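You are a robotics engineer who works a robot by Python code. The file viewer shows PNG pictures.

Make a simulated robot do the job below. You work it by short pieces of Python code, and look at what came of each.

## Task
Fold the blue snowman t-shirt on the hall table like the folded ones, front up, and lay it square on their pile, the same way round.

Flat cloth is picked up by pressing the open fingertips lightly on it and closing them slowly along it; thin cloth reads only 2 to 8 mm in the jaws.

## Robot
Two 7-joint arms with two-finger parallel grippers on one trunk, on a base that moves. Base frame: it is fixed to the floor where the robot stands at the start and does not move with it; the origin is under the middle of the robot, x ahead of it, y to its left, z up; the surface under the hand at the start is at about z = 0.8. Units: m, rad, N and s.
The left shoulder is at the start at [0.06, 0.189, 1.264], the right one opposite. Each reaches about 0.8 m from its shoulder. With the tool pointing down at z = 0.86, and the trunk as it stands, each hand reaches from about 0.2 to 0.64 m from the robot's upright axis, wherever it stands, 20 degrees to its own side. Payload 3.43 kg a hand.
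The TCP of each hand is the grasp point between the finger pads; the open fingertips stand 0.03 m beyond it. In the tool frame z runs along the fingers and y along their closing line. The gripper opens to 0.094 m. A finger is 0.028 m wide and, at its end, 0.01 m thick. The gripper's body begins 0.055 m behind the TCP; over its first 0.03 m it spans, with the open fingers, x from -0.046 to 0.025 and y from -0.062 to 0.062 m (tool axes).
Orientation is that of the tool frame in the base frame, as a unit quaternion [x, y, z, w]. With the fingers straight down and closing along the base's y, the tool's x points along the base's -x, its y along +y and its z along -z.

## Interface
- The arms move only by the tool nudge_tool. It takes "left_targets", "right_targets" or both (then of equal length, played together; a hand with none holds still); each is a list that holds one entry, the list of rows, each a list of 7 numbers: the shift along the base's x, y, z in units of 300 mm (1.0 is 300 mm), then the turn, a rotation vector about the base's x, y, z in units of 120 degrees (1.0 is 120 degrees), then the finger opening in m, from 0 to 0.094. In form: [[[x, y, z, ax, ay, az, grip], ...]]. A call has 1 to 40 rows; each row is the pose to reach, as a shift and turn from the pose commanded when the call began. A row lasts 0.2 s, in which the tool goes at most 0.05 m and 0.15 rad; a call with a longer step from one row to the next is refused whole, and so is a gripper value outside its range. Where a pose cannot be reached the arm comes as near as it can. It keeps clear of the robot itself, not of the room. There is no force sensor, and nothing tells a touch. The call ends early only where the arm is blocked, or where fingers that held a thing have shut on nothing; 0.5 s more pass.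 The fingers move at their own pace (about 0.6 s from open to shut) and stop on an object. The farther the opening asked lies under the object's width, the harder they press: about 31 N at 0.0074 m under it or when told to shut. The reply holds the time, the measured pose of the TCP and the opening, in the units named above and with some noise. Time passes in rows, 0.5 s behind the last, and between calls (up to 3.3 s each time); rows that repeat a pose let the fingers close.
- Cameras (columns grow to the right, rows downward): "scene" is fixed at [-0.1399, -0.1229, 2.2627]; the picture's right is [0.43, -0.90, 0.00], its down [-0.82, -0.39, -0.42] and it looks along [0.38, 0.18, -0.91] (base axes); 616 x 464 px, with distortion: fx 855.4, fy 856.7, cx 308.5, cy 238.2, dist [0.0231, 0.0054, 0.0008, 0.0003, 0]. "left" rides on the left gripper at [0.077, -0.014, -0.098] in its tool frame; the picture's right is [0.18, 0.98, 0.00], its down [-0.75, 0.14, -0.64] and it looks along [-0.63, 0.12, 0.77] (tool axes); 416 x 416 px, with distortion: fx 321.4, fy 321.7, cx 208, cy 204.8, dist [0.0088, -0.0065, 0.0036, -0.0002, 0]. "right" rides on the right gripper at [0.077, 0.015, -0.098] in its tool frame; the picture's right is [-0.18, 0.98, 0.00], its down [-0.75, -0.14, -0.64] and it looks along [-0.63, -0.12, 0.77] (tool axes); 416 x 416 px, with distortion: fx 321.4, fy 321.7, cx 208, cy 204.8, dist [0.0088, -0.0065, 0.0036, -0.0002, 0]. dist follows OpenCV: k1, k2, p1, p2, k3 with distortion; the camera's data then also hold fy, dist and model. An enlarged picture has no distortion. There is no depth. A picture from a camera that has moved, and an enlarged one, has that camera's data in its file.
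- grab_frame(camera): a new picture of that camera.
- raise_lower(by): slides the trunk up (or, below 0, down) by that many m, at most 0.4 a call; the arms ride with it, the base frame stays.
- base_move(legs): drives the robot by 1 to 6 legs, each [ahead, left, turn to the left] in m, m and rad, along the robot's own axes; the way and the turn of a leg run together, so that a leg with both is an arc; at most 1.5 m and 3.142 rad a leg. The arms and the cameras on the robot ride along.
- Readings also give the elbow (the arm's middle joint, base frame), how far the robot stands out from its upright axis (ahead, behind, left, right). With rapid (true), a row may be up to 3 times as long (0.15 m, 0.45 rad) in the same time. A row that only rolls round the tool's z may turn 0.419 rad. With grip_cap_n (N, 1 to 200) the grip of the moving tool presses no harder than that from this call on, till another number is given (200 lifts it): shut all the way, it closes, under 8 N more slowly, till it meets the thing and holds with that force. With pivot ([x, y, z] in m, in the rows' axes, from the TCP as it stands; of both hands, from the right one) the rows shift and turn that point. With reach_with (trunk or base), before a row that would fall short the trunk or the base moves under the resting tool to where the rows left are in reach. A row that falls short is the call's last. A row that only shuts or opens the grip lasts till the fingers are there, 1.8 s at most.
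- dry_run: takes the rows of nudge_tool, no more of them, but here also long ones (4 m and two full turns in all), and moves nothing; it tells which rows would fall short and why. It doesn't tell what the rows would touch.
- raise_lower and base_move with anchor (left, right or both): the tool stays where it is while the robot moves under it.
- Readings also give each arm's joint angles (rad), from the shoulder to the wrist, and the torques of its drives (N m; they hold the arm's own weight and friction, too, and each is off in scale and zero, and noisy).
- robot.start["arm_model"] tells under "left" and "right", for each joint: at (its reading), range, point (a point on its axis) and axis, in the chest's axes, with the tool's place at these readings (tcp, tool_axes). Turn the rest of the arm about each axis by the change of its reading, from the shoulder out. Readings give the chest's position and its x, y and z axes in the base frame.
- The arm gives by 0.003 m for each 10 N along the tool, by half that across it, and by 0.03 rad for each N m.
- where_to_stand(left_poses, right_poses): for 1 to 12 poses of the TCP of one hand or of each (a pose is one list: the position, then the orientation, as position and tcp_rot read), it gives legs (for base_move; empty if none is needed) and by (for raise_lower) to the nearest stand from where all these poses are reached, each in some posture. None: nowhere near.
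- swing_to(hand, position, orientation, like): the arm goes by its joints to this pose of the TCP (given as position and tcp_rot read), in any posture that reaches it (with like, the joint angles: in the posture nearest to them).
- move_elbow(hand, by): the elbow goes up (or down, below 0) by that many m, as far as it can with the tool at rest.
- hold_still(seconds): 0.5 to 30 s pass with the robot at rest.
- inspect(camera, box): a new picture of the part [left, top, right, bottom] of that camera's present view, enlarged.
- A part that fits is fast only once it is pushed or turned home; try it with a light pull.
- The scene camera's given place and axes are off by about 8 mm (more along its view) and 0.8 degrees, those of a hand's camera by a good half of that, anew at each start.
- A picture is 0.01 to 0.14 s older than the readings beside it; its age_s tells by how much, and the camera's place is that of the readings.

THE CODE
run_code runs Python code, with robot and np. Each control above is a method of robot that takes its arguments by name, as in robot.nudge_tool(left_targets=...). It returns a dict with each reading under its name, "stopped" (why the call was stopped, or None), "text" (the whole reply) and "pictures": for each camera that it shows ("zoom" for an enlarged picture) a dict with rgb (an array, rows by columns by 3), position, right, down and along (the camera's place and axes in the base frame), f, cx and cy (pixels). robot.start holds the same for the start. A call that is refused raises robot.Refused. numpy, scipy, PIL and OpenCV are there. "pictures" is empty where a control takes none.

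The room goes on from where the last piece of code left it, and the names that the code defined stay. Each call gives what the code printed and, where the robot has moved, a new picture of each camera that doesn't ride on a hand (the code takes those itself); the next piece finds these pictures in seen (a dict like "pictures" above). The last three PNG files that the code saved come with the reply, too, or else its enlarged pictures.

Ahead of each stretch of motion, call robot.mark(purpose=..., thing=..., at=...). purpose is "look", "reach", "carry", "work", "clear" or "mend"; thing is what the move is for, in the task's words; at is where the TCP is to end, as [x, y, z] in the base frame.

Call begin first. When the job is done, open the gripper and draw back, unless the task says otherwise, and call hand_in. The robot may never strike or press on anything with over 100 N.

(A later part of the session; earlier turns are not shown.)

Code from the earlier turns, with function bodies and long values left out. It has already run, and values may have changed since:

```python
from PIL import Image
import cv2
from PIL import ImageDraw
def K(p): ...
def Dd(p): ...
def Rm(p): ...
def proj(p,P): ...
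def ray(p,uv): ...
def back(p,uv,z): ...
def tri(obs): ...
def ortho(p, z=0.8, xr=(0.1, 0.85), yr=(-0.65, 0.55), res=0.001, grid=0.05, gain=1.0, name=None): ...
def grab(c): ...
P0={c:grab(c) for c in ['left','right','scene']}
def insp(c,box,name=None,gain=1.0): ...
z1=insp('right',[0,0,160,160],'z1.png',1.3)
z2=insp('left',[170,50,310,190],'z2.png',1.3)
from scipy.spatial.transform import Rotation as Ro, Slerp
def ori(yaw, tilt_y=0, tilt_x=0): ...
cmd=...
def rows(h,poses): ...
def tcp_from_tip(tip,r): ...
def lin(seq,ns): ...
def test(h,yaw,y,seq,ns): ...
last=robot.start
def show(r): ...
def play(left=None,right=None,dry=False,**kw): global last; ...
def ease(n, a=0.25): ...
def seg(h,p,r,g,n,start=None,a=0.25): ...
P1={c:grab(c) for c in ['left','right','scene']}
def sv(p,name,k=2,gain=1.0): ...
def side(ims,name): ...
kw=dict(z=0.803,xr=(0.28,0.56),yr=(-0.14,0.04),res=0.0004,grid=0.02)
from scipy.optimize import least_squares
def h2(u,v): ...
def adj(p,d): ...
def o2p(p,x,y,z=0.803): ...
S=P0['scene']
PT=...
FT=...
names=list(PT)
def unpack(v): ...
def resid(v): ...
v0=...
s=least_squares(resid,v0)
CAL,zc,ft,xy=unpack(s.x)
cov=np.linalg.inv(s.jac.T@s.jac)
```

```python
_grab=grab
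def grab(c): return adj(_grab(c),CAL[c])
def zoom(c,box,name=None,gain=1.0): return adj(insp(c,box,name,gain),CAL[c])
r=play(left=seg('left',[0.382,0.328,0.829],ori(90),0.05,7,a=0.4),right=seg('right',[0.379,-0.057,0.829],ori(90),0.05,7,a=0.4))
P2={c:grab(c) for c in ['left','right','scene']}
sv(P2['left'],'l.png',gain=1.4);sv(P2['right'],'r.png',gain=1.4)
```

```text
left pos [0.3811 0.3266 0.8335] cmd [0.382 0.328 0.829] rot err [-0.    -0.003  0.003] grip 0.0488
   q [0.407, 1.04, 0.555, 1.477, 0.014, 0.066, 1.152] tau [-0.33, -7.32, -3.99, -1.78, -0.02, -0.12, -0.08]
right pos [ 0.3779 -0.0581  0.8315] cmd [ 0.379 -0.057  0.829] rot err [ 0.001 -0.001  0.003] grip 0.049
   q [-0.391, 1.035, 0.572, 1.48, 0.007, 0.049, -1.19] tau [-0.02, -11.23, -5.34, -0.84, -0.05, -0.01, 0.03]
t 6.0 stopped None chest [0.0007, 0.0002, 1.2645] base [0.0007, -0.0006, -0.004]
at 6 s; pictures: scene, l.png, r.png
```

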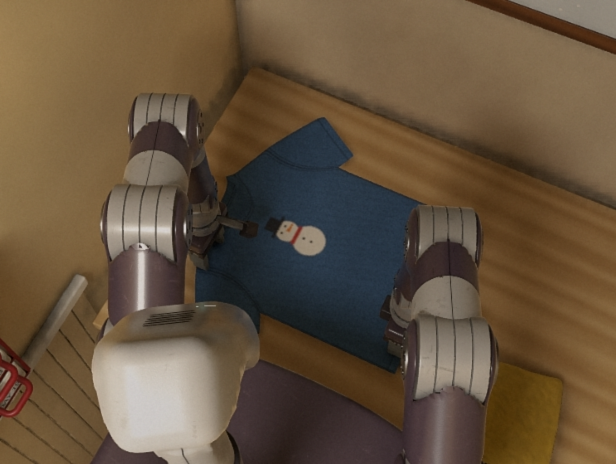

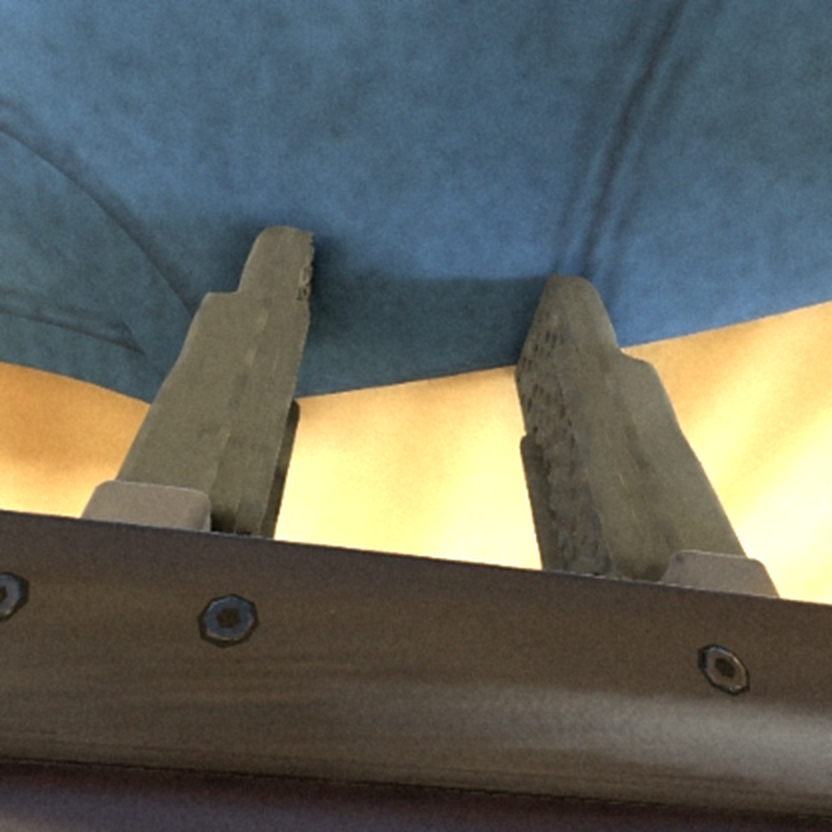

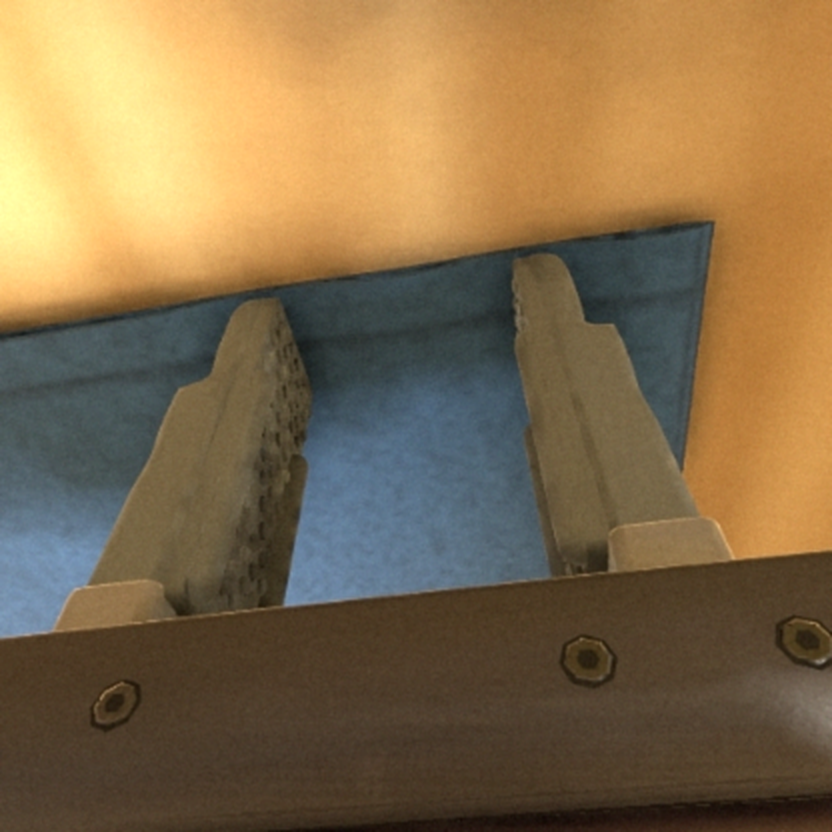

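```python
def hold(h,gs): return [(cmd[h][0],cmd[h][1],g) for g in gs]
gs=[0.045,0.04,0.035,0.03,0.025,0.02,0.015,0.01,0.005,0.0,0.0]
r=play(left=hold('left',gs),right=hold('right',gs))
P3={c:grab(c) for c in ['left','right','scene']}
sv(P3['left'],'l.png',gain=1.4);sv(P3['right'],'r.png',gain=1.4)
```

```text
left pos [0.3822 0.3273 0.8337] cmd [0.382 0.328 0.829] rot err [-0.001 -0.001  0.001] grip 0.0049
   q [0.407, 1.04, 0.55, 1.478, 0.026, 0.072, 1.138] tau [0.22, -7.25, -3.42, -0.01, -0.1, 0.25, -0.02]
right pos [ 0.378  -0.0573  0.8316] cmd [ 0.379 -0.057  0.829] rot err [-0.    -0.006  0.001] grip 0.006
   q [-0.394, 1.026, 0.586, 1.478, -0.07, 0.044, -1.11] tau [0.1, -11.88, -5.82, -1.33, -0.01, -0.07, 0.01]
t 15.3 stopped None chest [0.0015, 0.0008, 1.2642] base [0.0007, -0.0006, -0.004]
at 15 s; pictures: scene, l.png, r.png
```

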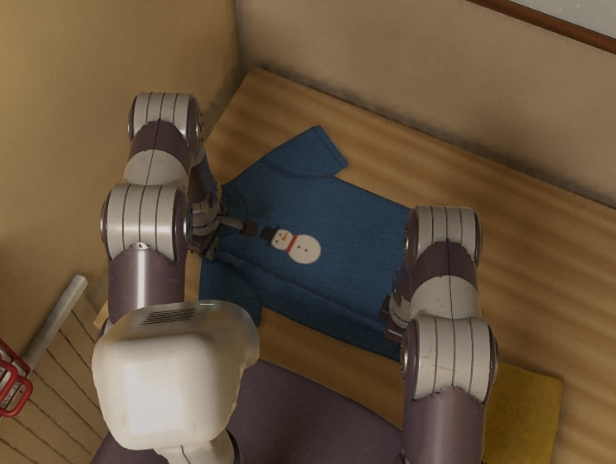

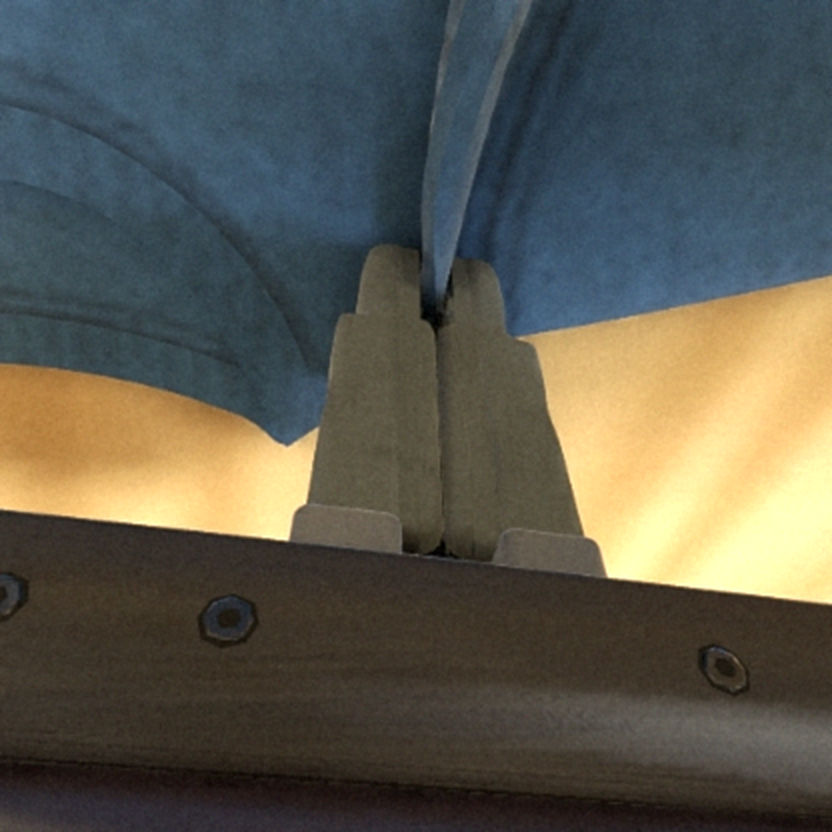

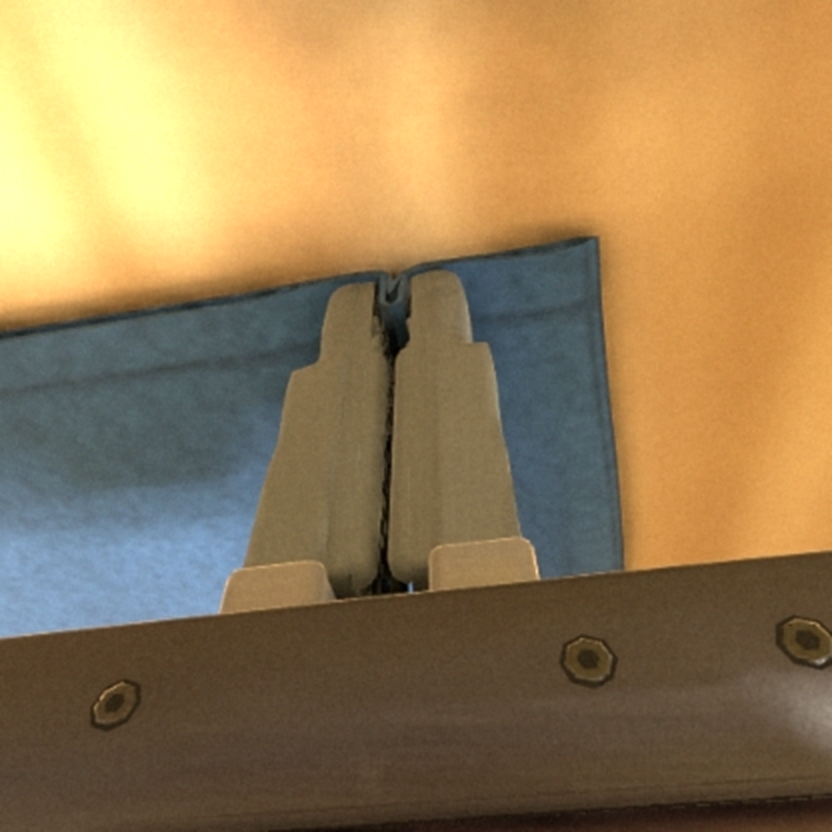

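```python
zr=zoom('right',[160,110,230,180],'z1.png',2.0)
zs=zoom('scene',[170,100,450,380],'z2.png',1.8)
ortho(zs,z=0.805,xr=(0.2,0.8),yr=(-0.15,0.45),name='a.png',gain=1.8)
print(back(P3['right'],[h2(598,237),h2(392,272)],0.805), back(P3['left'],[h2(287,445)],0.805))
```

```text
[[ 0.33541769 -0.07523829  0.805     ]
 [ 0.37761534 -0.07482044  0.805     ]] [[0.40888164 0.37378927 0.805     ]]
at 15 s; pictures: z1.png, z2.png, a.png
```

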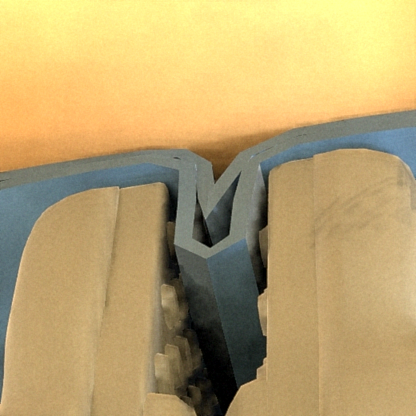

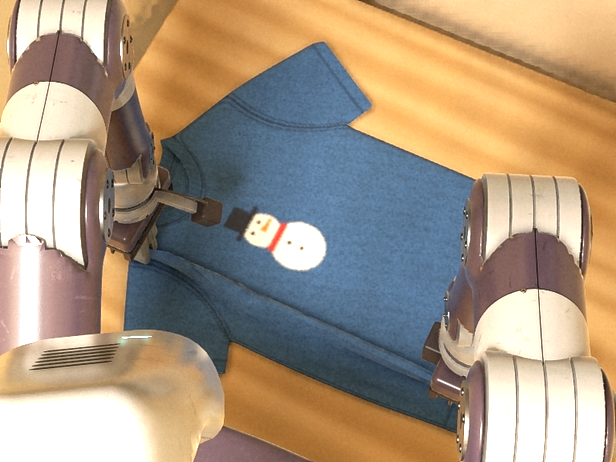

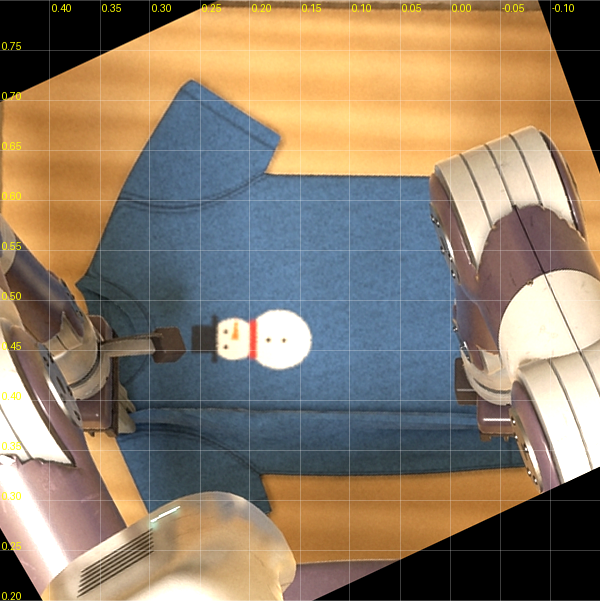

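```python
def tobase(p,r,b):
    Rb=Ro.from_euler('z',b[2],degrees=True)
    return Rb.inv().apply(np.array(p)-[b[0],b[1],0]),Rb.inv()*r
def step2(xc,b1,b2,T=30,d=0.075,yl=180,yr=0,zl=1.12):
    out={}
    for h,sg,yaw in [('left',1,yl),('right',-1,yr)]:
        ps=[]
        def add(c,ang,z,t,b):
            Ra=Ro.from_euler('z',ang,degrees=True)
            r=Ra*ori(yaw,0,t); tip=np.array([c[0],c[1],z])+Ra.apply([sg*d,0,0])
            p,r=tobase(tcp_from_tip(tip,r),r,b); ps.append((p,r,0.0))
        add((xc,0.148),0,0.85,0,b1); add((xc,0.148),0,0.803,0,b1); add((xc,0.148),0,zl-0.03,0,b1)
        for s in np.linspace(0.2,1,5):
            add((xc+(0.29-xc)*s,0.148+(-0.135-0.148)*s),7*s,zl-0.03,0,np.array(b1)+(np.array(b2)-b1)*s)
        for s in np.linspace(0.125,1,8):
            add((0.29+0.026*s,-0.135-0.215*s),7,1.05-0.21*s,T*s,b2)
        out[h]=seg(h,ps[0][0],ps[0][1],0,6)+ps
    return out
for xc in [0.46]:
  for b1,b2 in [((0,0,0),(0,-0.2,0)),((0,0,-30),(0,0,-30)),((0,0,-20),(0,0,-50)),((-0.1,0,0),(-0.1,-0.25,0)),((0,0.0,-20),(0,-0.1,-45))]:
    for yl in [179,0]:
        o=step2(xc,b1,b2,yl=yl)
        print(xc,b1,b2,yl,end=': ');play(o['left'],o['right'],dry=True)
```

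```text
0.46 (0, 0, 0) (0, -0.2, 0) 179: left hand would fall short: row 6, 7, 8, 9, 10, 11, 12, 13, 14, 15, 16, 17, 18, 19, 20, 21, 22 (row 6: joint 7 at its end (1 is at the shoulder); short by 0.019 m and 0.122 rad; no clear posture reaches the last pose from here; it does with the base 0.141 m ahead and -0.141 to the left and the trunk moved by 0.15; it does with the tool turned by [-0.332, -0.367, -0.175] rad about the base axes; with reach_with the robot looks for a place from which the rows are in reach)
right hand would fall short: row 9, 10, 15, 16, 17, 18, 19, 20, 21, 22 (row 9: the arm would meet the other arm; short by 0.108 m and 0.0 rad; another posture of the arm reaches the last pose; with reach_with the robot looks for a place from which the rows are in reach)
0.46 (0, 0, 0) (0, -0.2, 0) 0: left hand would fall short: row 17, 21, 22 (row 17: the arm would meet the other arm; short by 0.014 m and 0.017 rad; no clear posture reaches the last pose from here; it does with the base 0.141 m ahead and -0.141 to the left and the trunk moved by 0.15; with reach_with the robot looks for a place from which the rows are in reach)
right hand would fall short: row 15, 16, 17 (row 15: the arm would meet the robot's body; short by 0.014 m and 0.017 rad; another posture of the arm reaches the last pose; with reach_with the robot looks for a place from which the rows are in reach)
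0.46 (0, 0, -30) (0, 0, -30) 179: left hand would fall short: row 9, 10, 11, 12, 13, 14, 15, 16, 17, 18, 19, 20, 21, 22 (row 9: joint 7 at its end (1 is at the shoulder); short by 0.06 m and 0.017 rad; no clear posture reaches the last pose from here; it does with the base 0.212 m ahead and -0.212 to the left; with reach_with the robot looks for a place from which the rows are in reach)
right hand would fall short: row 8, 9, 10 (row 8: the arm would meet the robot's body; short by 0.024 m and 0.0 rad; another posture of the arm reaches the last pose; with reach_with the robot looks for a place from which the rows are in reach)
0.46 (0, 0, -30) (0, 0, -30) 0: left hand would fall short: row 19, 20, 21, 22 (row 19: joint 6 at its end (1 is at the shoulder); short by 0.02 m and 0.035 rad; no clear posture reaches the last pose from here; it does with the base 0.212 m ahead and -0.212 to the left; with reach_with the robot looks for a place from which the rows are in reach)
right hand would fall short: row 8, 9, 10 (row 8: the arm would meet the robot's body; short by 0.024 m and 0.0 rad; another posture of the arm reaches the last pose; with reach_with the robot looks for a place from which the rows are in reach)
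0.46 (0, 0, -20) (0, 0, -50) 179: left hand would fall short: row 8, 9, 10, 11, 12, 13, 14, 15, 16, 17, 18, 19, 20, 21, 22 (row 8: joint 3, 7 at its end (1 is at the shoulder); short by 0.048 m and 0.035 rad; no clear posture reaches the last pose from here; it does with the base 0.2 m ahead and 0.0 to the left; it does with the tool turned by [0.052, -0.489, -0.175] rad about the base axes; with reach_with the robot looks for a place from which the rows are in reach)
right hand would fall short: row 9 (row 9: the arm would meet the other arm; short by 0.167 m and 0.0 rad; another posture of the arm reaches the last pose; with reach_with the robot looks for a place from which the rows are in reach)
0.46 (0, 0, -20) (0, 0, -50) 0: left hand would fall short: row 20, 21, 22 (row 20: joint 6 at its end (1 is at the shoulder); short by 0.005 m and 0.0 rad; no clear posture reaches the last pose from here; it does with the base 0.2 m ahead and 0.0 to the left; it does with the tool turned by [-0.279, -0.436, 0.0] rad about the base axes; with reach_with the robot looks for a place from which the rows are in reach)
right hand would fall short: row 9 (row 9: joint 6 at its end (1 is at the shoulder); short by 0.03 m and 0.0 rad; another posture of the arm reaches the last pose; with reach_with the robot looks for a place from which the rows are in reach)
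0.46 (-0.1, 0, 0) (-0.1, -0.25, 0) 179: left hand would fall short: row 5, 6, 7, 8, 9, 10, 11, 12, 13, 14, 15, 16, 17, 18, 19, 20, 21, 22 (row 5: joint 7 at its end (1 is at the shoulder); short by 0.006 m and 0.035 rad; no clear posture reaches the last pose from here; it does with the base 0.0 m ahead and -0.1 to the left and the trunk moved by -0.3; with reach_with the robot looks for a place from which the rows are in reach)
right hand would fall short: row 9, 10, 11, 12, 13 (row 9: the arm would meet the other arm; short by 0.234 m and 0.0 rad; another posture of the arm reaches the last pose; with reach_with the robot looks for a place from which the rows are in reach)
0.46 (-0.1, 0, 0) (-0.1, -0.25, 0) 0: left hand would fall short: row 6, 7, 8, 9, 10, 11, 20, 21, 22 (row 6: joint 6 at its end (1 is at the shoulder); short by 0.019 m and 0.087 rad; no clear posture reaches the last pose from here; it does with the base 0.0 m ahead and -0.2 to the left; with reach_with the robot looks for a place from which the rows are in reach)
right hand would fall short: row 8, 9, 10 (row 8: the arm would meet the other arm; short by 0.019 m and 0.0 rad; another posture of the arm reaches the last pose; with reach_with the robot looks for a place from which the rows are in reach)
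0.46 (0, 0.0, -20) (0, -0.1, -45) 179: left hand would fall short: row 8, 9, 10, 11, 12, 13, 14, 15, 16, 17, 18, 19, 20, 21, 22 (row 8: joint 3, 7 at its end (1 is at the shoulder); short by 0.048 m and 0.035 rad; no clear posture reaches the last pose from here; it does with the base 0.1 m ahead and 0.0 to the left; it does with the tool turned by [0.175, -0.14, -0.122] rad about the base axes; with reach_with the robot looks for a place from which the rows are in reach)
right hand would fall short: row 9, 14, 15, 16, 17, 18, 19, 20, 21, 22 (row 9: the arm would meet the other arm; short by 0.167 m and 0.0 rad; another posture of the arm reaches the last pose; with reach_with the robot looks for a place from which the rows are in reach)
0.46 (0, 0.0, -20) (0, -0.1, -45) 0: left hand would fall short: row 13, 22 (row 13: the arm would meet the other arm; short by 0.006 m and 0.017 rad; no clear posture reaches the last pose from here; it does with the base 0.1 m ahead and 0.0 to the left; it does with the tool turned by [-0.157, -0.209, 0.0] rad about the base axes; with reach_with the robot looks for a place from which the rows are in reach)
right hand would fall short: row 9, 12, 13, 14, 15, 16, 17, 18, 19, 20 (row 9: joint 6 at its end (1 is at the shoulder); short by 0.03 m and 0.0 rad; another posture of the arm reaches the last pose; with reach_with the robot looks for a place from which the rows are in reach)
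at 15 s; pictures: scene
```

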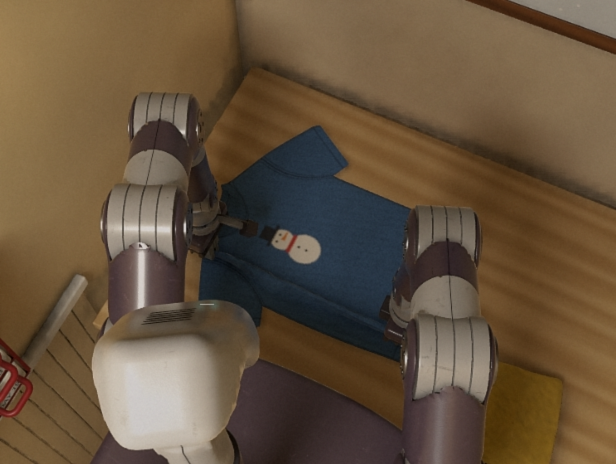

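```python
import re,time
def keyposes(keys,b,dz,d=0.082,yl=0,yr=0):
    out={}
    for h,sg,yaw in [('left',1,yl),('right',-1,yr)]:
        ps=[]
        for c,ang,z,t in keys:
            Ra=Ro.from_euler('z',ang,degrees=True)
            r=Ra*ori(yaw,0,t); tip=np.array([c[0],c[1],z-dz])+Ra.apply([sg*d,0,0])
            p,r=tobase(tcp_from_tip(tip,r),r,b); ps.append((p,r,0.0))
        out[h]=seg(h,ps[0][0],ps[0][1],0,4)+ps
    return out
def short(o):
    t=robot.dry_run(left_targets=[rows('left',o['left'])],right_targets=[rows('right',o['right'])])['text']
    return ' | '.join(re.sub(r' \(1 is at the shoulder\)| hand would fall short','',l).split(' rad;')[0] for l in t.split('\n'))
t0=time.time()
for xc in [0.42,0.47]:
  for dz in [0.1]:
    for b in [(0,0,0),(0,0,-15),(0,0,-30),(0,0.08,-30),(0,0.08,-45)]:
        keys=[((xc,0.148),0,z,0) for z in [0.86,0.803,0.9,1.0,1.07]]
        print(xc,dz,b,short(keyposes(keys,b,dz)))
print(time.time()-t0)
for dz in [0.1]:
    for b in [(0,0,-30),(0,0,-45),(0,0,-60),(0,-0.1,-30),(0,-0.1,-45),(0,-0.2,-15),(0,-0.2,-30),(-0.08,-0.2,-30),(-0.08,-0.3,-15)]:
        keys=[((0.29+0.026*s,-0.135-0.215*s),7,1.06-0.22*s,20*s) for s in [0,0.25,0.5,0.75,1]]
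        print(dz,b,short(keyposes(keys,b,dz)))
```

```text
0.42 0.1 (0, 0, 0) every row is in reach
0.42 0.1 (0, 0, -15) right: row 6 (row 6: the arm would meet the robot's body; short by 0.048 m and 0.0
0.42 0.1 (0, 0, -30) right: row 4, 5, 6, 7, 8 (row 4: the arm would meet the robot's body; short by 0.043 m and 0.122
0.42 0.1 (0, 0.08, -30) right: row 6, 9 (row 6: the arm would meet the robot's body; short by 0.043 m and 0.0
0.42 0.1 (0, 0.08, -45) right: row 4, 5, 6, 7, 8, 9 (row 4: the arm would meet the robot's body; short by 0.066 m and 0.14
0.47 0.1 (0, 0, 0) left: row 6 (row 6: the arm would meet the other arm; short by 0.021 m and 0.0
0.47 0.1 (0, 0, -15) right: row 6 (row 6: the arm would meet the robot's body; short by 0.048 m and 0.0
0.47 0.1 (0, 0, -30) right: row 3, 4, 5, 6, 7 (row 3: the arm would meet the robot's body; short by 0.008 m and 0.017
0.47 0.1 (0, 0.08, -30) right: row 4, 5, 6, 7 (row 4: the arm would meet the robot's body; short by 0.009 m and 0.035
0.47 0.1 (0, 0.08, -45) right: row 4, 5, 6, 7 (row 4: the arm would meet the robot's body; short by 0.064 m and 0.122
10.631797552108765
0.1 (0, 0, -30) left: row 8, 9 (row 8: joint 6 at its end; short by 0.02 m and 0.017 | right: row 4, 5 (row 4: the arm would meet the robot's body; short by 0.006 m and 0.035
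0.1 (0, 0, -45) left: row 9 (row 9: joint 6 at its end; short by 0.055 m and 0.07
0.1 (0, 0, -60) left: row 9 (row 9: joint 6 at its end; short by 0.015 m and 0.017
0.1 (0, -0.1, -30) left: row 9 (row 9: joint 6 at its end; short by 0.025 m and 0.035 | right: row 3, 4, 5, 6 (row 3: the arm would meet the robot's body; short by 0.017 m and 0.052
0.1 (0, -0.1, -45) right: row 3, 4, 5, 6 (row 3: the arm would meet the robot's body; short by 0.024 m and 0.052
0.1 (0, -0.2, -15) right: row 3, 4, 5, 6 (row 3: the arm would meet the robot's body; short by 0.033 m and 0.14
0.1 (0, -0.2, -30) right: row 3, 4, 5, 6 (row 3: the arm would meet the robot's body; short by 0.048 m and 0.122
0.1 (-0.08, -0.2, -30) right: row 3, 4, 5, 6 (row 3: the arm would meet the robot's body; short by 0.006 m and 0.017
0.1 (-0.08, -0.3, -15) right: row 4, 5, 6 (row 4: the arm would meet the robot's body; short by 0.054 m and 0.192
at 15 s; pictures: scene
```

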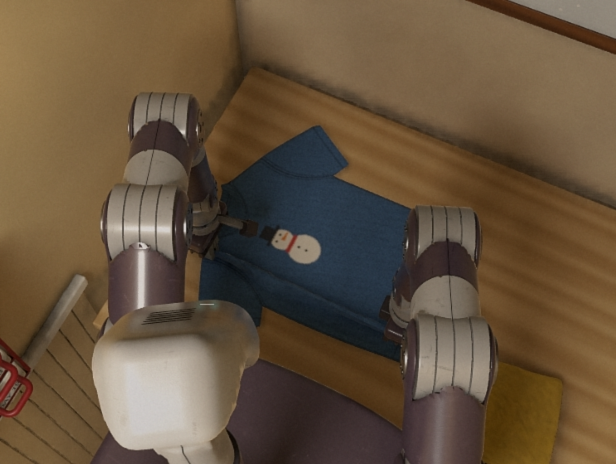

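```python
for dz in [0.0,0.07,0.14]:
  for xc in [0.42,0.44,0.46]:
        keys=[((xc,0.148),0,z,0) for z in [0.88,0.85,0.82,0.803,0.85,0.9,0.95,1.0,1.04,1.07]]
        print(xc,dz,short(keyposes(keys,(0,0,0),dz)))
for dz in [0.07,0.14]:
    for b in [(0,0,-50),(0,0,-60),(0,-0.06,-50),(0,-0.06,-60)]:
      for T in [10,25]:
        keys=[((0.29+0.026*s,-0.135-0.215*s),7,1.06-0.22*s,T*s) for s in np.linspace(0,1,9)]
        print(dz,b,T,short(keyposes(keys,b,dz)))
```

```text
0.42 0.0 every row is in reach
0.44 0.0 every row is in reach
0.46 0.0 every row is in reach
0.42 0.07 every row is in reach
0.44 0.07 every row is in reach
0.46 0.07 every row is in reach
0.42 0.14 right: row 8 (row 8: the arm would meet the robot's body; short by 0.003 m and 0.0
0.44 0.14 every row is in reach
0.46 0.14 left: row 7, 8 (row 7: the arm would meet the robot's body; short by 0.013 m and 0.0 | right: row 8, 10 (row 8: the arm would meet the robot's body; short by 0.017 m and 0.0
0.07 (0, 0, -50) 10 every row is in reach
0.07 (0, 0, -50) 25 left: row 12, 13 (row 12: joint 6 at its end; short by 0.02 m and 0.035
0.07 (0, 0, -60) 10 every row is in reach
0.07 (0, 0, -60) 25 left: row 13 (row 13: joint 3, 6 at its end; short by 0.032 m and 0.052
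0.07 (0, -0.06, -50) 10 right: row 3, 4, 5, 6 (row 3: the arm would meet the robot's body; short by 0.009 m and 0.017
0.07 (0, -0.06, -50) 25 left: row 13 (row 13: joint 6 at its end; short by 0.018 m and 0.017 | right: row 3, 4, 5, 6 (row 3: the arm would meet the robot's body; short by 0.009 m and 0.017
0.07 (0, -0.06, -60) 10 right: row 3, 4, 5, 6 (row 3: the arm would meet the robot's body; short by 0.018 m and 0.017
0.07 (0, -0.06, -60) 25 right: row 3, 4, 5, 6 (row 3: the arm would meet the robot's body; short by 0.018 m and 0.017
0.14 (0, 0, -50) 10 left: row 13 (row 13: the arm would meet the robot's body; short by 0.012 m and 0.0
0.14 (0, 0, -50) 25 left: row 12, 13 (row 12: joint 6 at its end; short by 0.031 m and 0.035
0.14 (0, 0, -60) 10 every row is in reach
0.14 (0, 0, -60) 25 left: row 12, 13 (row 12: joint 6 at its end; short by 0.006 m and 0.017 | right: row 13 (row 13: joint 6 at its end; short by 0.019 m and 0.017
0.14 (0, -0.06, -50) 10 right: row 4, 5 (row 4: the arm would meet the robot's body; short by 0.021 m and 0.052
0.14 (0, -0.06, -50) 25 left: row 13 (row 13: joint 6 at its end; short by 0.032 m and 0.035 | right: row 4, 5 (row 4: the arm would meet the robot's body; short by 0.021 m and 0.052
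0.14 (0, -0.06, -60) 10 right: row 4, 5 (row 4: the arm would meet the robot's body; short by 0.03 m and 0.035
0.14 (0, -0.06, -60) 25 left: row 13 (row 13: joint 6 at its end; short by 0.008 m and 0.017 | right: row 4, 5 (row 4: the arm would meet the robot's body; short by 0.03 m and 0.035
at 15 s; pictures: scene
```

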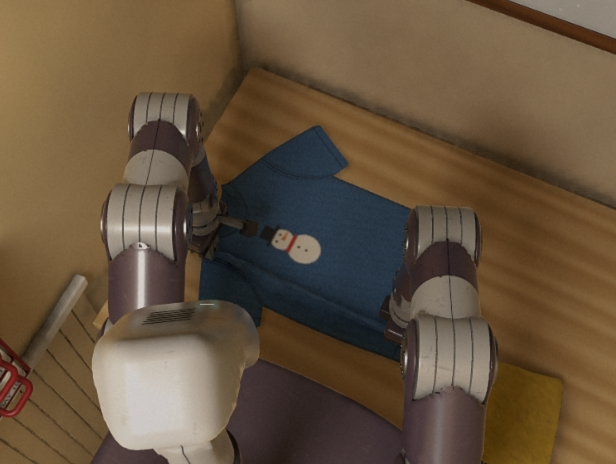

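```python
from scipy.interpolate import PchipInterpolator
YL,YR=0.329,-0.058
def pose1(h,x,z,t,g=0.0):
    r=ori(90,t); y=YL if h=='left' else YR
    return (tcp_from_tip([x+(0.0015 if h=='left' else -0.0015),y,z],r),r,g)
def path1(keys,n,a=0.25,g=0.0):
    keys=np.array(keys,float)
    s=np.r_[0,np.cumsum(np.linalg.norm(np.diff(keys[:,:2],axis=0),axis=1))];s/=s[-1]
    v=PchipInterpolator(s,keys)(ease(n,a))
    return [pose1('left',*q,g) for q in v],[pose1('right',*q,g) for q in v]
L,R=path1([(0.3805,0.799,0),(0.385,0.95,3),(0.37,1.10,8),(0.36,1.165,10)],16)
t=play(L,R,dry=True)
if 'every row' in t:
    robot.mark(purpose='work',thing='blue snowman t-shirt: lift the fold line so the near side falls behind',at=L[-1][0].tolist())
    r=play(L,R)
    P4={c:grab(c) for c in ['left','right','scene']}
    sv(P4['left'],'l.png',gain=1.4);sv(P4['right'],'r.png',gain=1.4)
    zs=zoom('scene',[140,100,480,420],'z2.png',1.8)
```

```text
every row is in reach
left pos [0.3547 0.3282 1.1956] cmd [0.3563 0.329  1.1945] rot err [ 0.002  0.    -0.004] grip 0.0046
   q [0.49, -0.009, 0.297, 2.068, 0.138, 0.632, 0.972] tau [0.26, -5.05, -5.74, -5.01, -0.08, -0.17, 0.03]
right pos [ 0.353  -0.0586  1.1954] cmd [ 0.3533 -0.058   1.1945] rot err [-0.003  0.002  0.001] grip 0.0036
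   q [-0.468, -0.03, 0.312, 2.08, -0.136, 0.63, -1.0] tau [0.34, -6.51, -7.02, -5.0, -0.22, -0.16, -0.02]
t 19.0 stopped None chest [0.001, 0.001, 1.2641] base [0.0007, -0.0006, -0.004]
at 20 s; pictures: scene, l.png, r.png, z2.png
```

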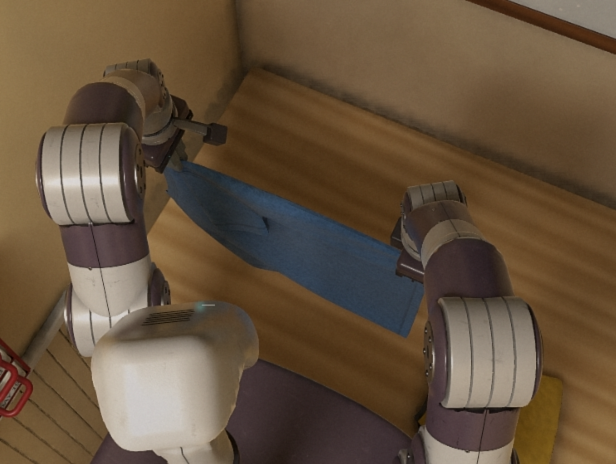

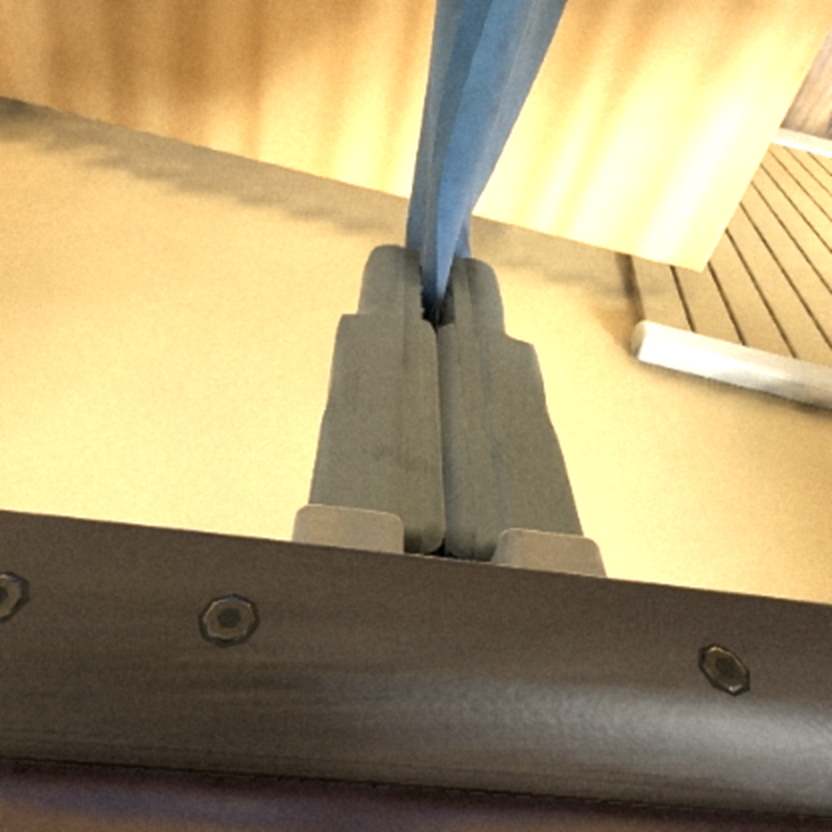

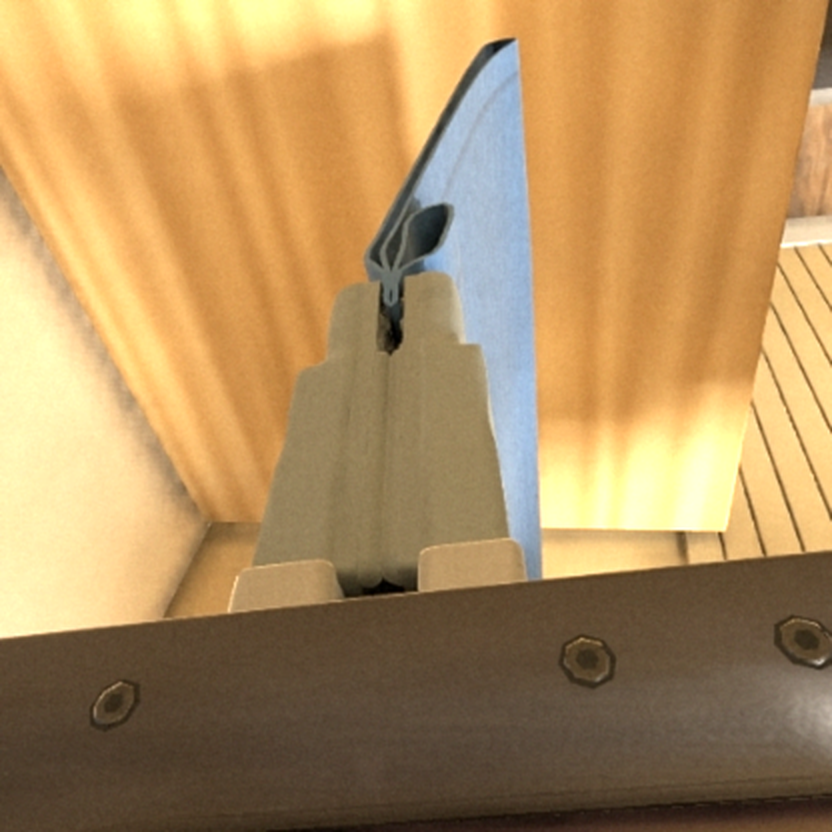

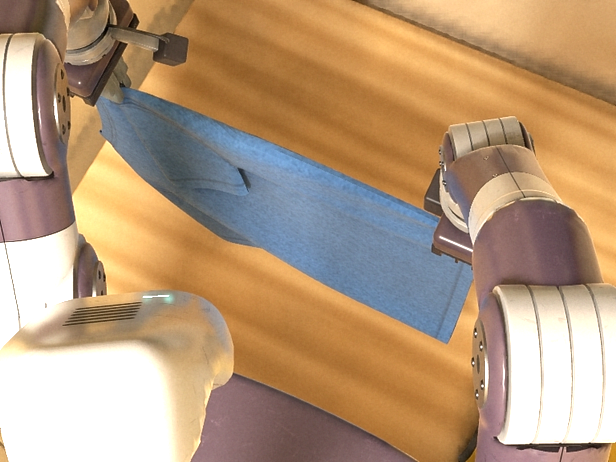

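```python
zr=zoom('right',[160,90,240,170],'z1.png',1.8)
def vplane(p,x,yr=(-0.15,0.45),zr=(0.75,1.25),res=0.001,name='a.png',gain=1.5):
    zs_=np.arange(zr[1],zr[0],-res); ys=np.arange(yr[1],yr[0],-res)
    Z,Y=np.meshgrid(zs_,ys,indexing='ij')
    uv=proj(p,np.stack([np.full_like(Z,x),Y,Z],-1)).reshape(Z.shape+(2,)).astype(np.float32)
    I=Image.fromarray(np.clip(cv2.remap(p['rgb'],uv[...,0],uv[...,1],cv2.INTER_CUBIC)*gain,0,255).astype(np.uint8))
    d=ImageDraw.Draw(I,'RGBA')
    for z in np.arange(zr[0],zr[1],0.05):
        v=(zr[1]-z)/res; d.line([(0,v),(I.width,v)],fill=(255,255,255,60)); d.text((2,v-10),f'{z:.2f}',fill=(255,255,0,255))
    for y in np.arange(yr[0],yr[1],0.05):
        u=(yr[1]-y)/res; d.line([(u,0),(u,I.height)],fill=(255,255,255,60)); d.text((u+2,2),f'{y:.2f}',fill=(255,255,0,255))
    I.save(name)
zs=zoom('scene',[150,130,430,350],'z2.png',1.8)
vplane(zs,0.362)
print(tri([(P4['right'],h2(515,39)),(P4['scene'],(407,336))]))
```

```text
(array([ 0.34638424, -0.06930005,  0.91526928]), [0.0031211770492195123, 0.0031211770492195986])
at 20 s; pictures: z1.png, z2.png, a.png
```

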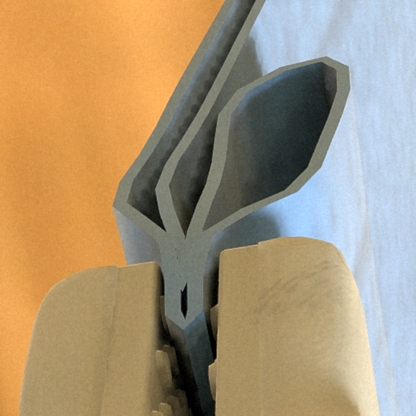

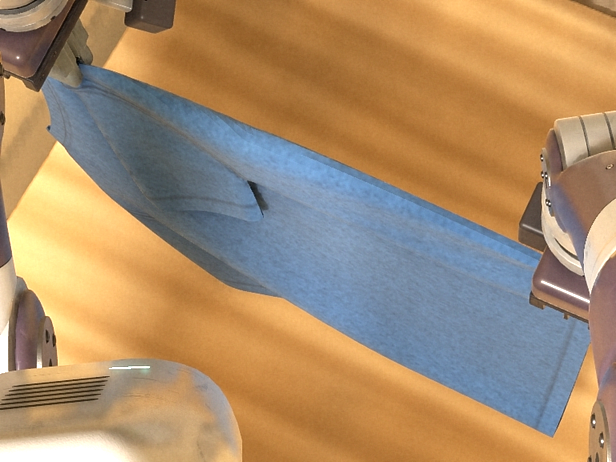

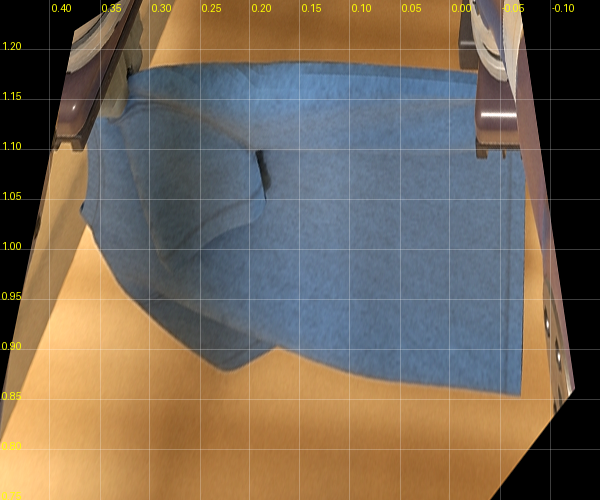

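```python
L,R=path1([(0.36,1.165,10),(0.40,1.152,10),(0.45,1.118,11),(0.51,1.052,13),(0.578,0.975,15)],18,a=0.2)
t=play(L,R,dry=True)
if 'every row' in t:
    robot.mark(purpose='work',thing='blue snowman t-shirt: lay the far side down to fold it behind',at=L[-1][0].tolist())
    r=play(L,R)
    P5={c:grab(c) for c in ['left','right','scene']}
    sv(P5['left'],'l.png',gain=1.2);sv(P5['right'],'r.png',gain=1.2)
    zs=zoom('scene',[170,80,490,380],'z2.png',1.6)
```

```text
every row is in reach
left pos [0.5711 0.3275 1.0048] cmd [0.5717 0.329  1.004 ] rot err [-0.001  0.005 -0.004] grip 0.0046
   q [0.295, 0.873, 0.302, 1.299, 0.185, 0.428, 1.115] tau [0.4, -11.85, -7.12, -4.36, -0.09, -0.33, -0.06]
right pos [ 0.5677 -0.059   1.0039] cmd [ 0.5687 -0.058   1.004 ] rot err [0.    0.001 0.   ] grip 0.0036
   q [-0.278, 0.848, 0.326, 1.321, -0.185, 0.398, -1.131] tau [0.53, -15.96, -10.03, -4.06, -0.2, -0.25, 0.02]
t 23.9 stopped None chest [0.0036, 0.0011, 1.2639] base [0.0007, -0.0006, -0.004]
at 25 s; pictures: scene, l.png, r.png, z2.png
```

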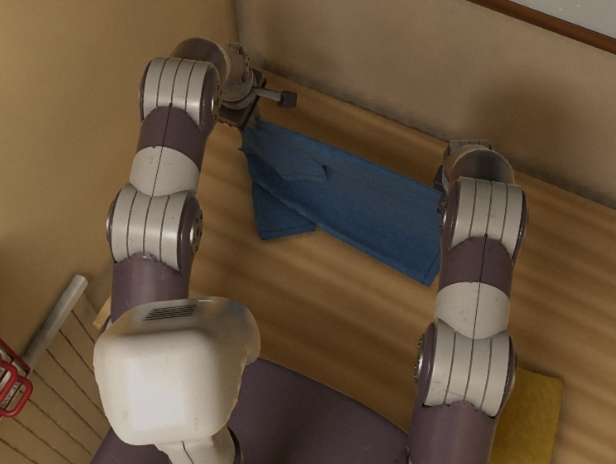

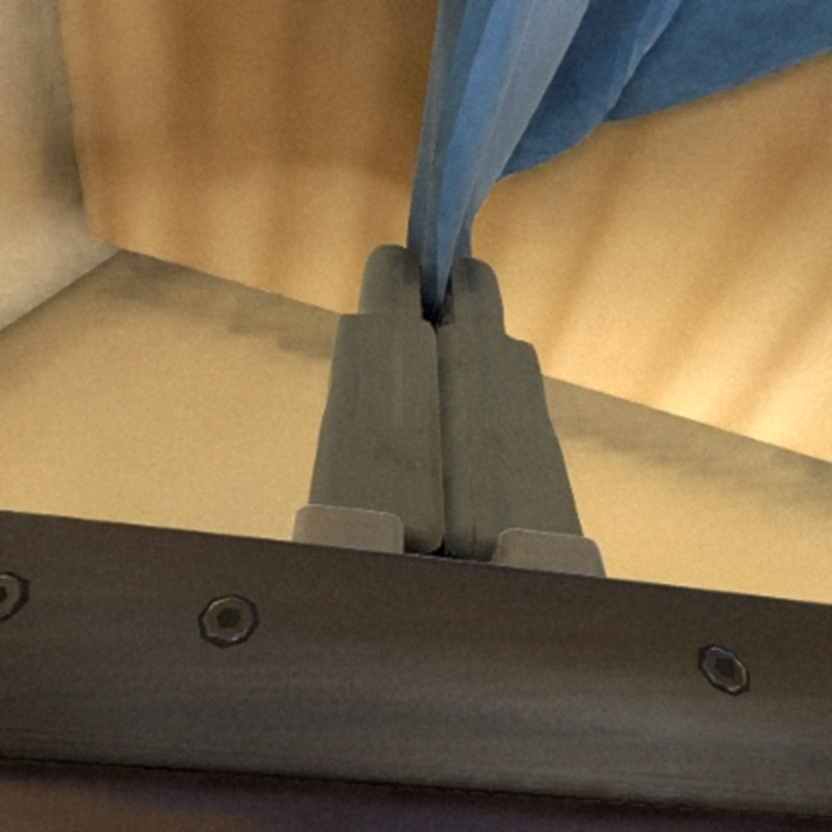

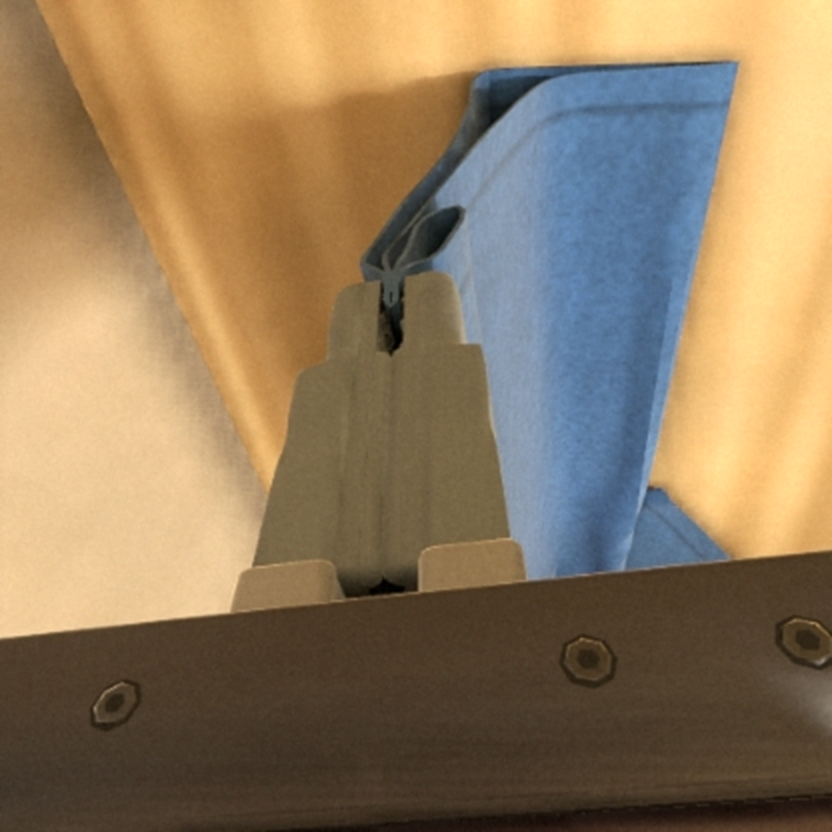

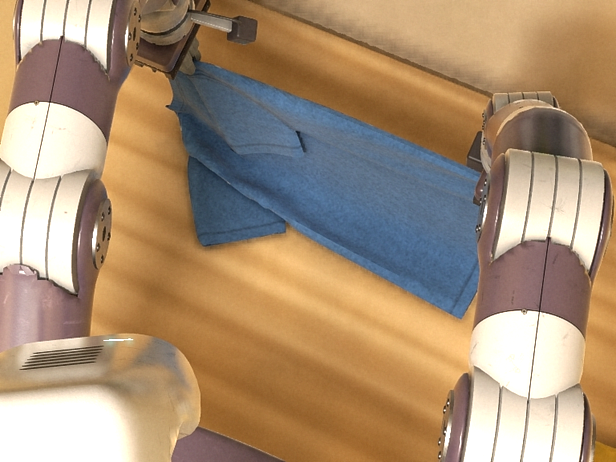

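```python
zs=zoom('scene',[220,100,460,300],'z2.png',1.6)
kw=dict(z=0.805,xr=(0.35,0.72),yr=(-0.13,0.42),res=0.0007,grid=0.05)
side([ortho(zs,gain=1.7,**kw),ortho(P5['right'],**kw)],'a.png')
zl=zoom('left',[200,0,416,140],'z1.png',1.6)
print('hem corner',back(P5['right'],[h2(738,62),h2(480,70)],0.805))
print('sleeve corner',back(P5['right'],[h2(662,489),h2(648,488)],0.805))
print('left',back(P5['left'],[h2(606,122),h2(830,55)],0.805))
```

```text
hem corner [[ 0.49214309 -0.06345207  0.805     ]
 [ 0.5891804  -0.07251656  0.805     ]]
sleeve corner [[0.50634249 0.17303721 0.805     ]
 [0.51436976 0.17303653 0.805     ]]
left [[0.5424008  0.31584386 0.805     ]
 [0.47325983 0.2745831  0.805     ]]
at 25 s; pictures: z2.png, a.png, z1.png
```

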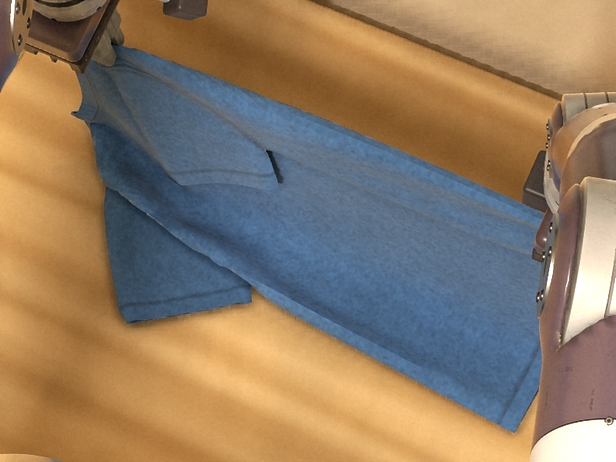

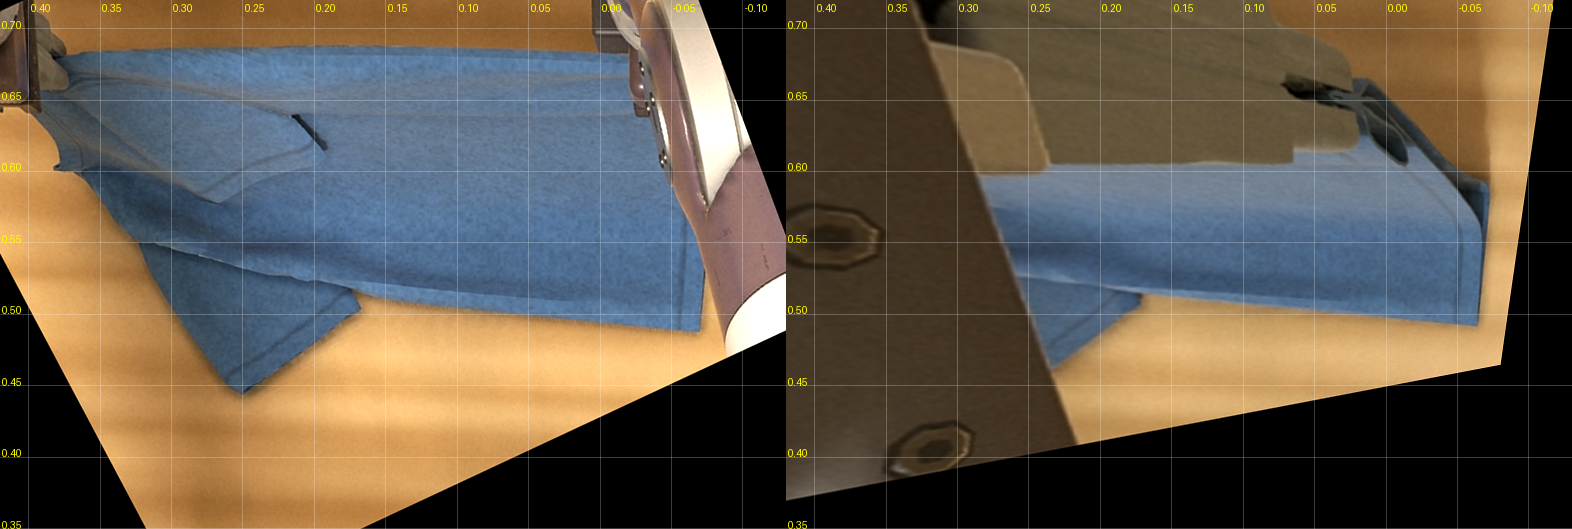

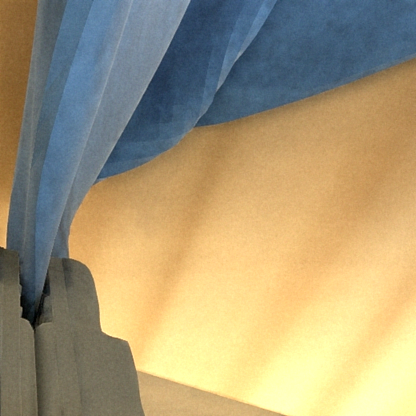

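```python
for dz in [0.0,0.05]:
  for xc in [0.50,0.52]:
        keys=[((xc,0.148),0,z,0) for z in [0.88,0.85,0.82,0.803,0.85,0.9,0.95,1.0]]+[((xc-0.04,0.13),0,1.04,0),((xc-0.08,0.1),0,1.07,0)]
        print(xc,dz,short(keyposes(keys,(0,0,0),dz)))
L,R=path1([(0.578,0.975,15),(0.60,0.985,17),(0.635,0.98,20)],7,a=0.35)
t=play(L,R,dry=True)
```

```text
0.5 0.0 left: row 7, 8, 9 (row 7: the arm would meet the other arm; short by 0.022 m and 0.0
0.52 0.0 every row is in reach
0.5 0.05 left: row 4, 5, 6, 7, 8 (row 4: the arm would meet the other arm; short by 0.006 m and 0.035
0.52 0.05 left: row 7, 8 (row 7: joint 6 at its end; short by 0.014 m and 0.0
every row is in reach
at 25 s; pictures: scene
```

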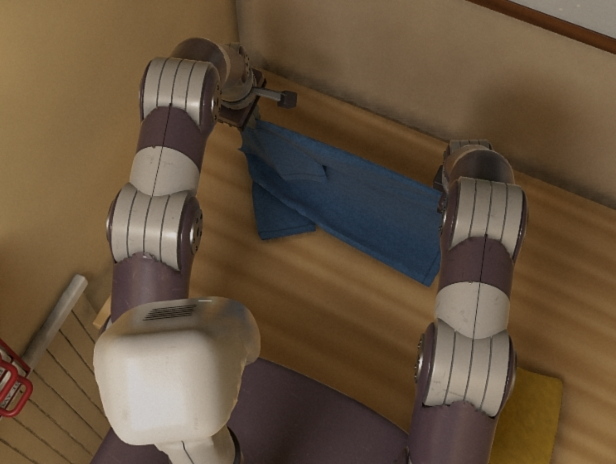

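```python
for dz in [-0.03,0.0,0.04]:
  for hd in [-10,-18,-25]:
    xc=0.51
    keys=[((xc,0.148),0,z,0) for z in [0.88,0.85,0.82,0.803,0.85,0.9,0.95,1.0]]+[((xc-0.04,0.12),0,1.04,0),((xc-0.08,0.06),0,1.07,0),((xc-0.11,-0.02),3,1.07,0)]
    print(hd,dz,short(keyposes(keys,(0,0,hd),dz)))
```

```text
-10 -0.03 every row is in reach
-18 -0.03 right: row 12 (row 12: joint 6 at its end; short by 0.03 m and 0.0
-25 -0.03 right: row 4, 5, 6, 7, 8, 9, 10, 11, 12, 13 (row 4: joint 6 at its end; short by 0.007 m and 0.017
-10 0.0 every row is in reach
-18 0.0 every row is in reach
-25 0.0 right: row 4, 5, 6, 7, 8, 9, 10, 11, 12 (row 4: joint 6 at its end; short by 0.009 m and 0.017
-10 0.04 every row is in reach
-18 0.04 right: row 7, 8 (row 7: joint 6 at its end; short by 0.025 m and 0.0
-25 0.04 right: row 4, 5, 6, 7, 8, 9, 10, 11, 12 (row 4: joint 6 at its end; short by 0.019 m and 0.052
at 25 s; pictures: scene
```

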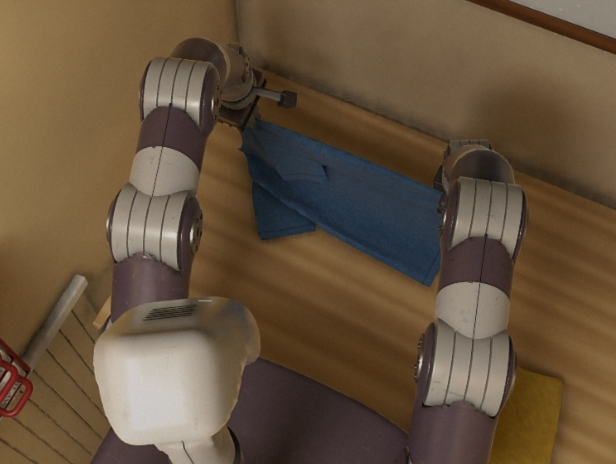

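```python
robot.mark(purpose='work',thing='blue snowman t-shirt: draw the far sleeve flat',at=L[-1][0].tolist())
r=play(L,R)
P6={c:grab(c) for c in ['left','right','scene']}
zs=zoom('scene',[220,70,480,300],'z2.png',1.6)
kw=dict(z=0.805,xr=(0.38,0.75),yr=(-0.13,0.42),res=0.0007,grid=0.05)
side([ortho(zs,gain=1.7,**kw),ortho(P6['right'],**kw)],'a.png')
Image.fromarray(np.hstack([P6['left']['rgb'],P6['right']['rgb']])).resize((1664,832),Image.LANCZOS).save('lr.png')
```

```text
left pos [0.6257 0.328  1.0092] cmd [0.6262 0.329  1.0082] rot err [-0.004  0.007 -0.004] grip 0.0046
   q [0.276, 1.007, 0.229, 1.112, 0.213, 0.473, 1.119] tau [0.59, -12.52, -7.54, -4.6, -0.06, -0.47, -0.11]
right pos [ 0.6224 -0.0582  1.0082] cmd [ 0.6232 -0.058   1.0082] rot err [-0.002  0.001  0.001] grip 0.0036
   q [-0.258, 0.977, 0.255, 1.141, -0.209, 0.436, -1.14] tau [0.57, -17.22, -10.92, -4.85, -0.26, -0.41, 0.04]
t 26.6 stopped None chest [0.0038, 0.0011, 1.2639] base [0.0007, -0.0006, -0.004]
at 27 s; pictures: scene, z2.png, a.png, lr.png
```

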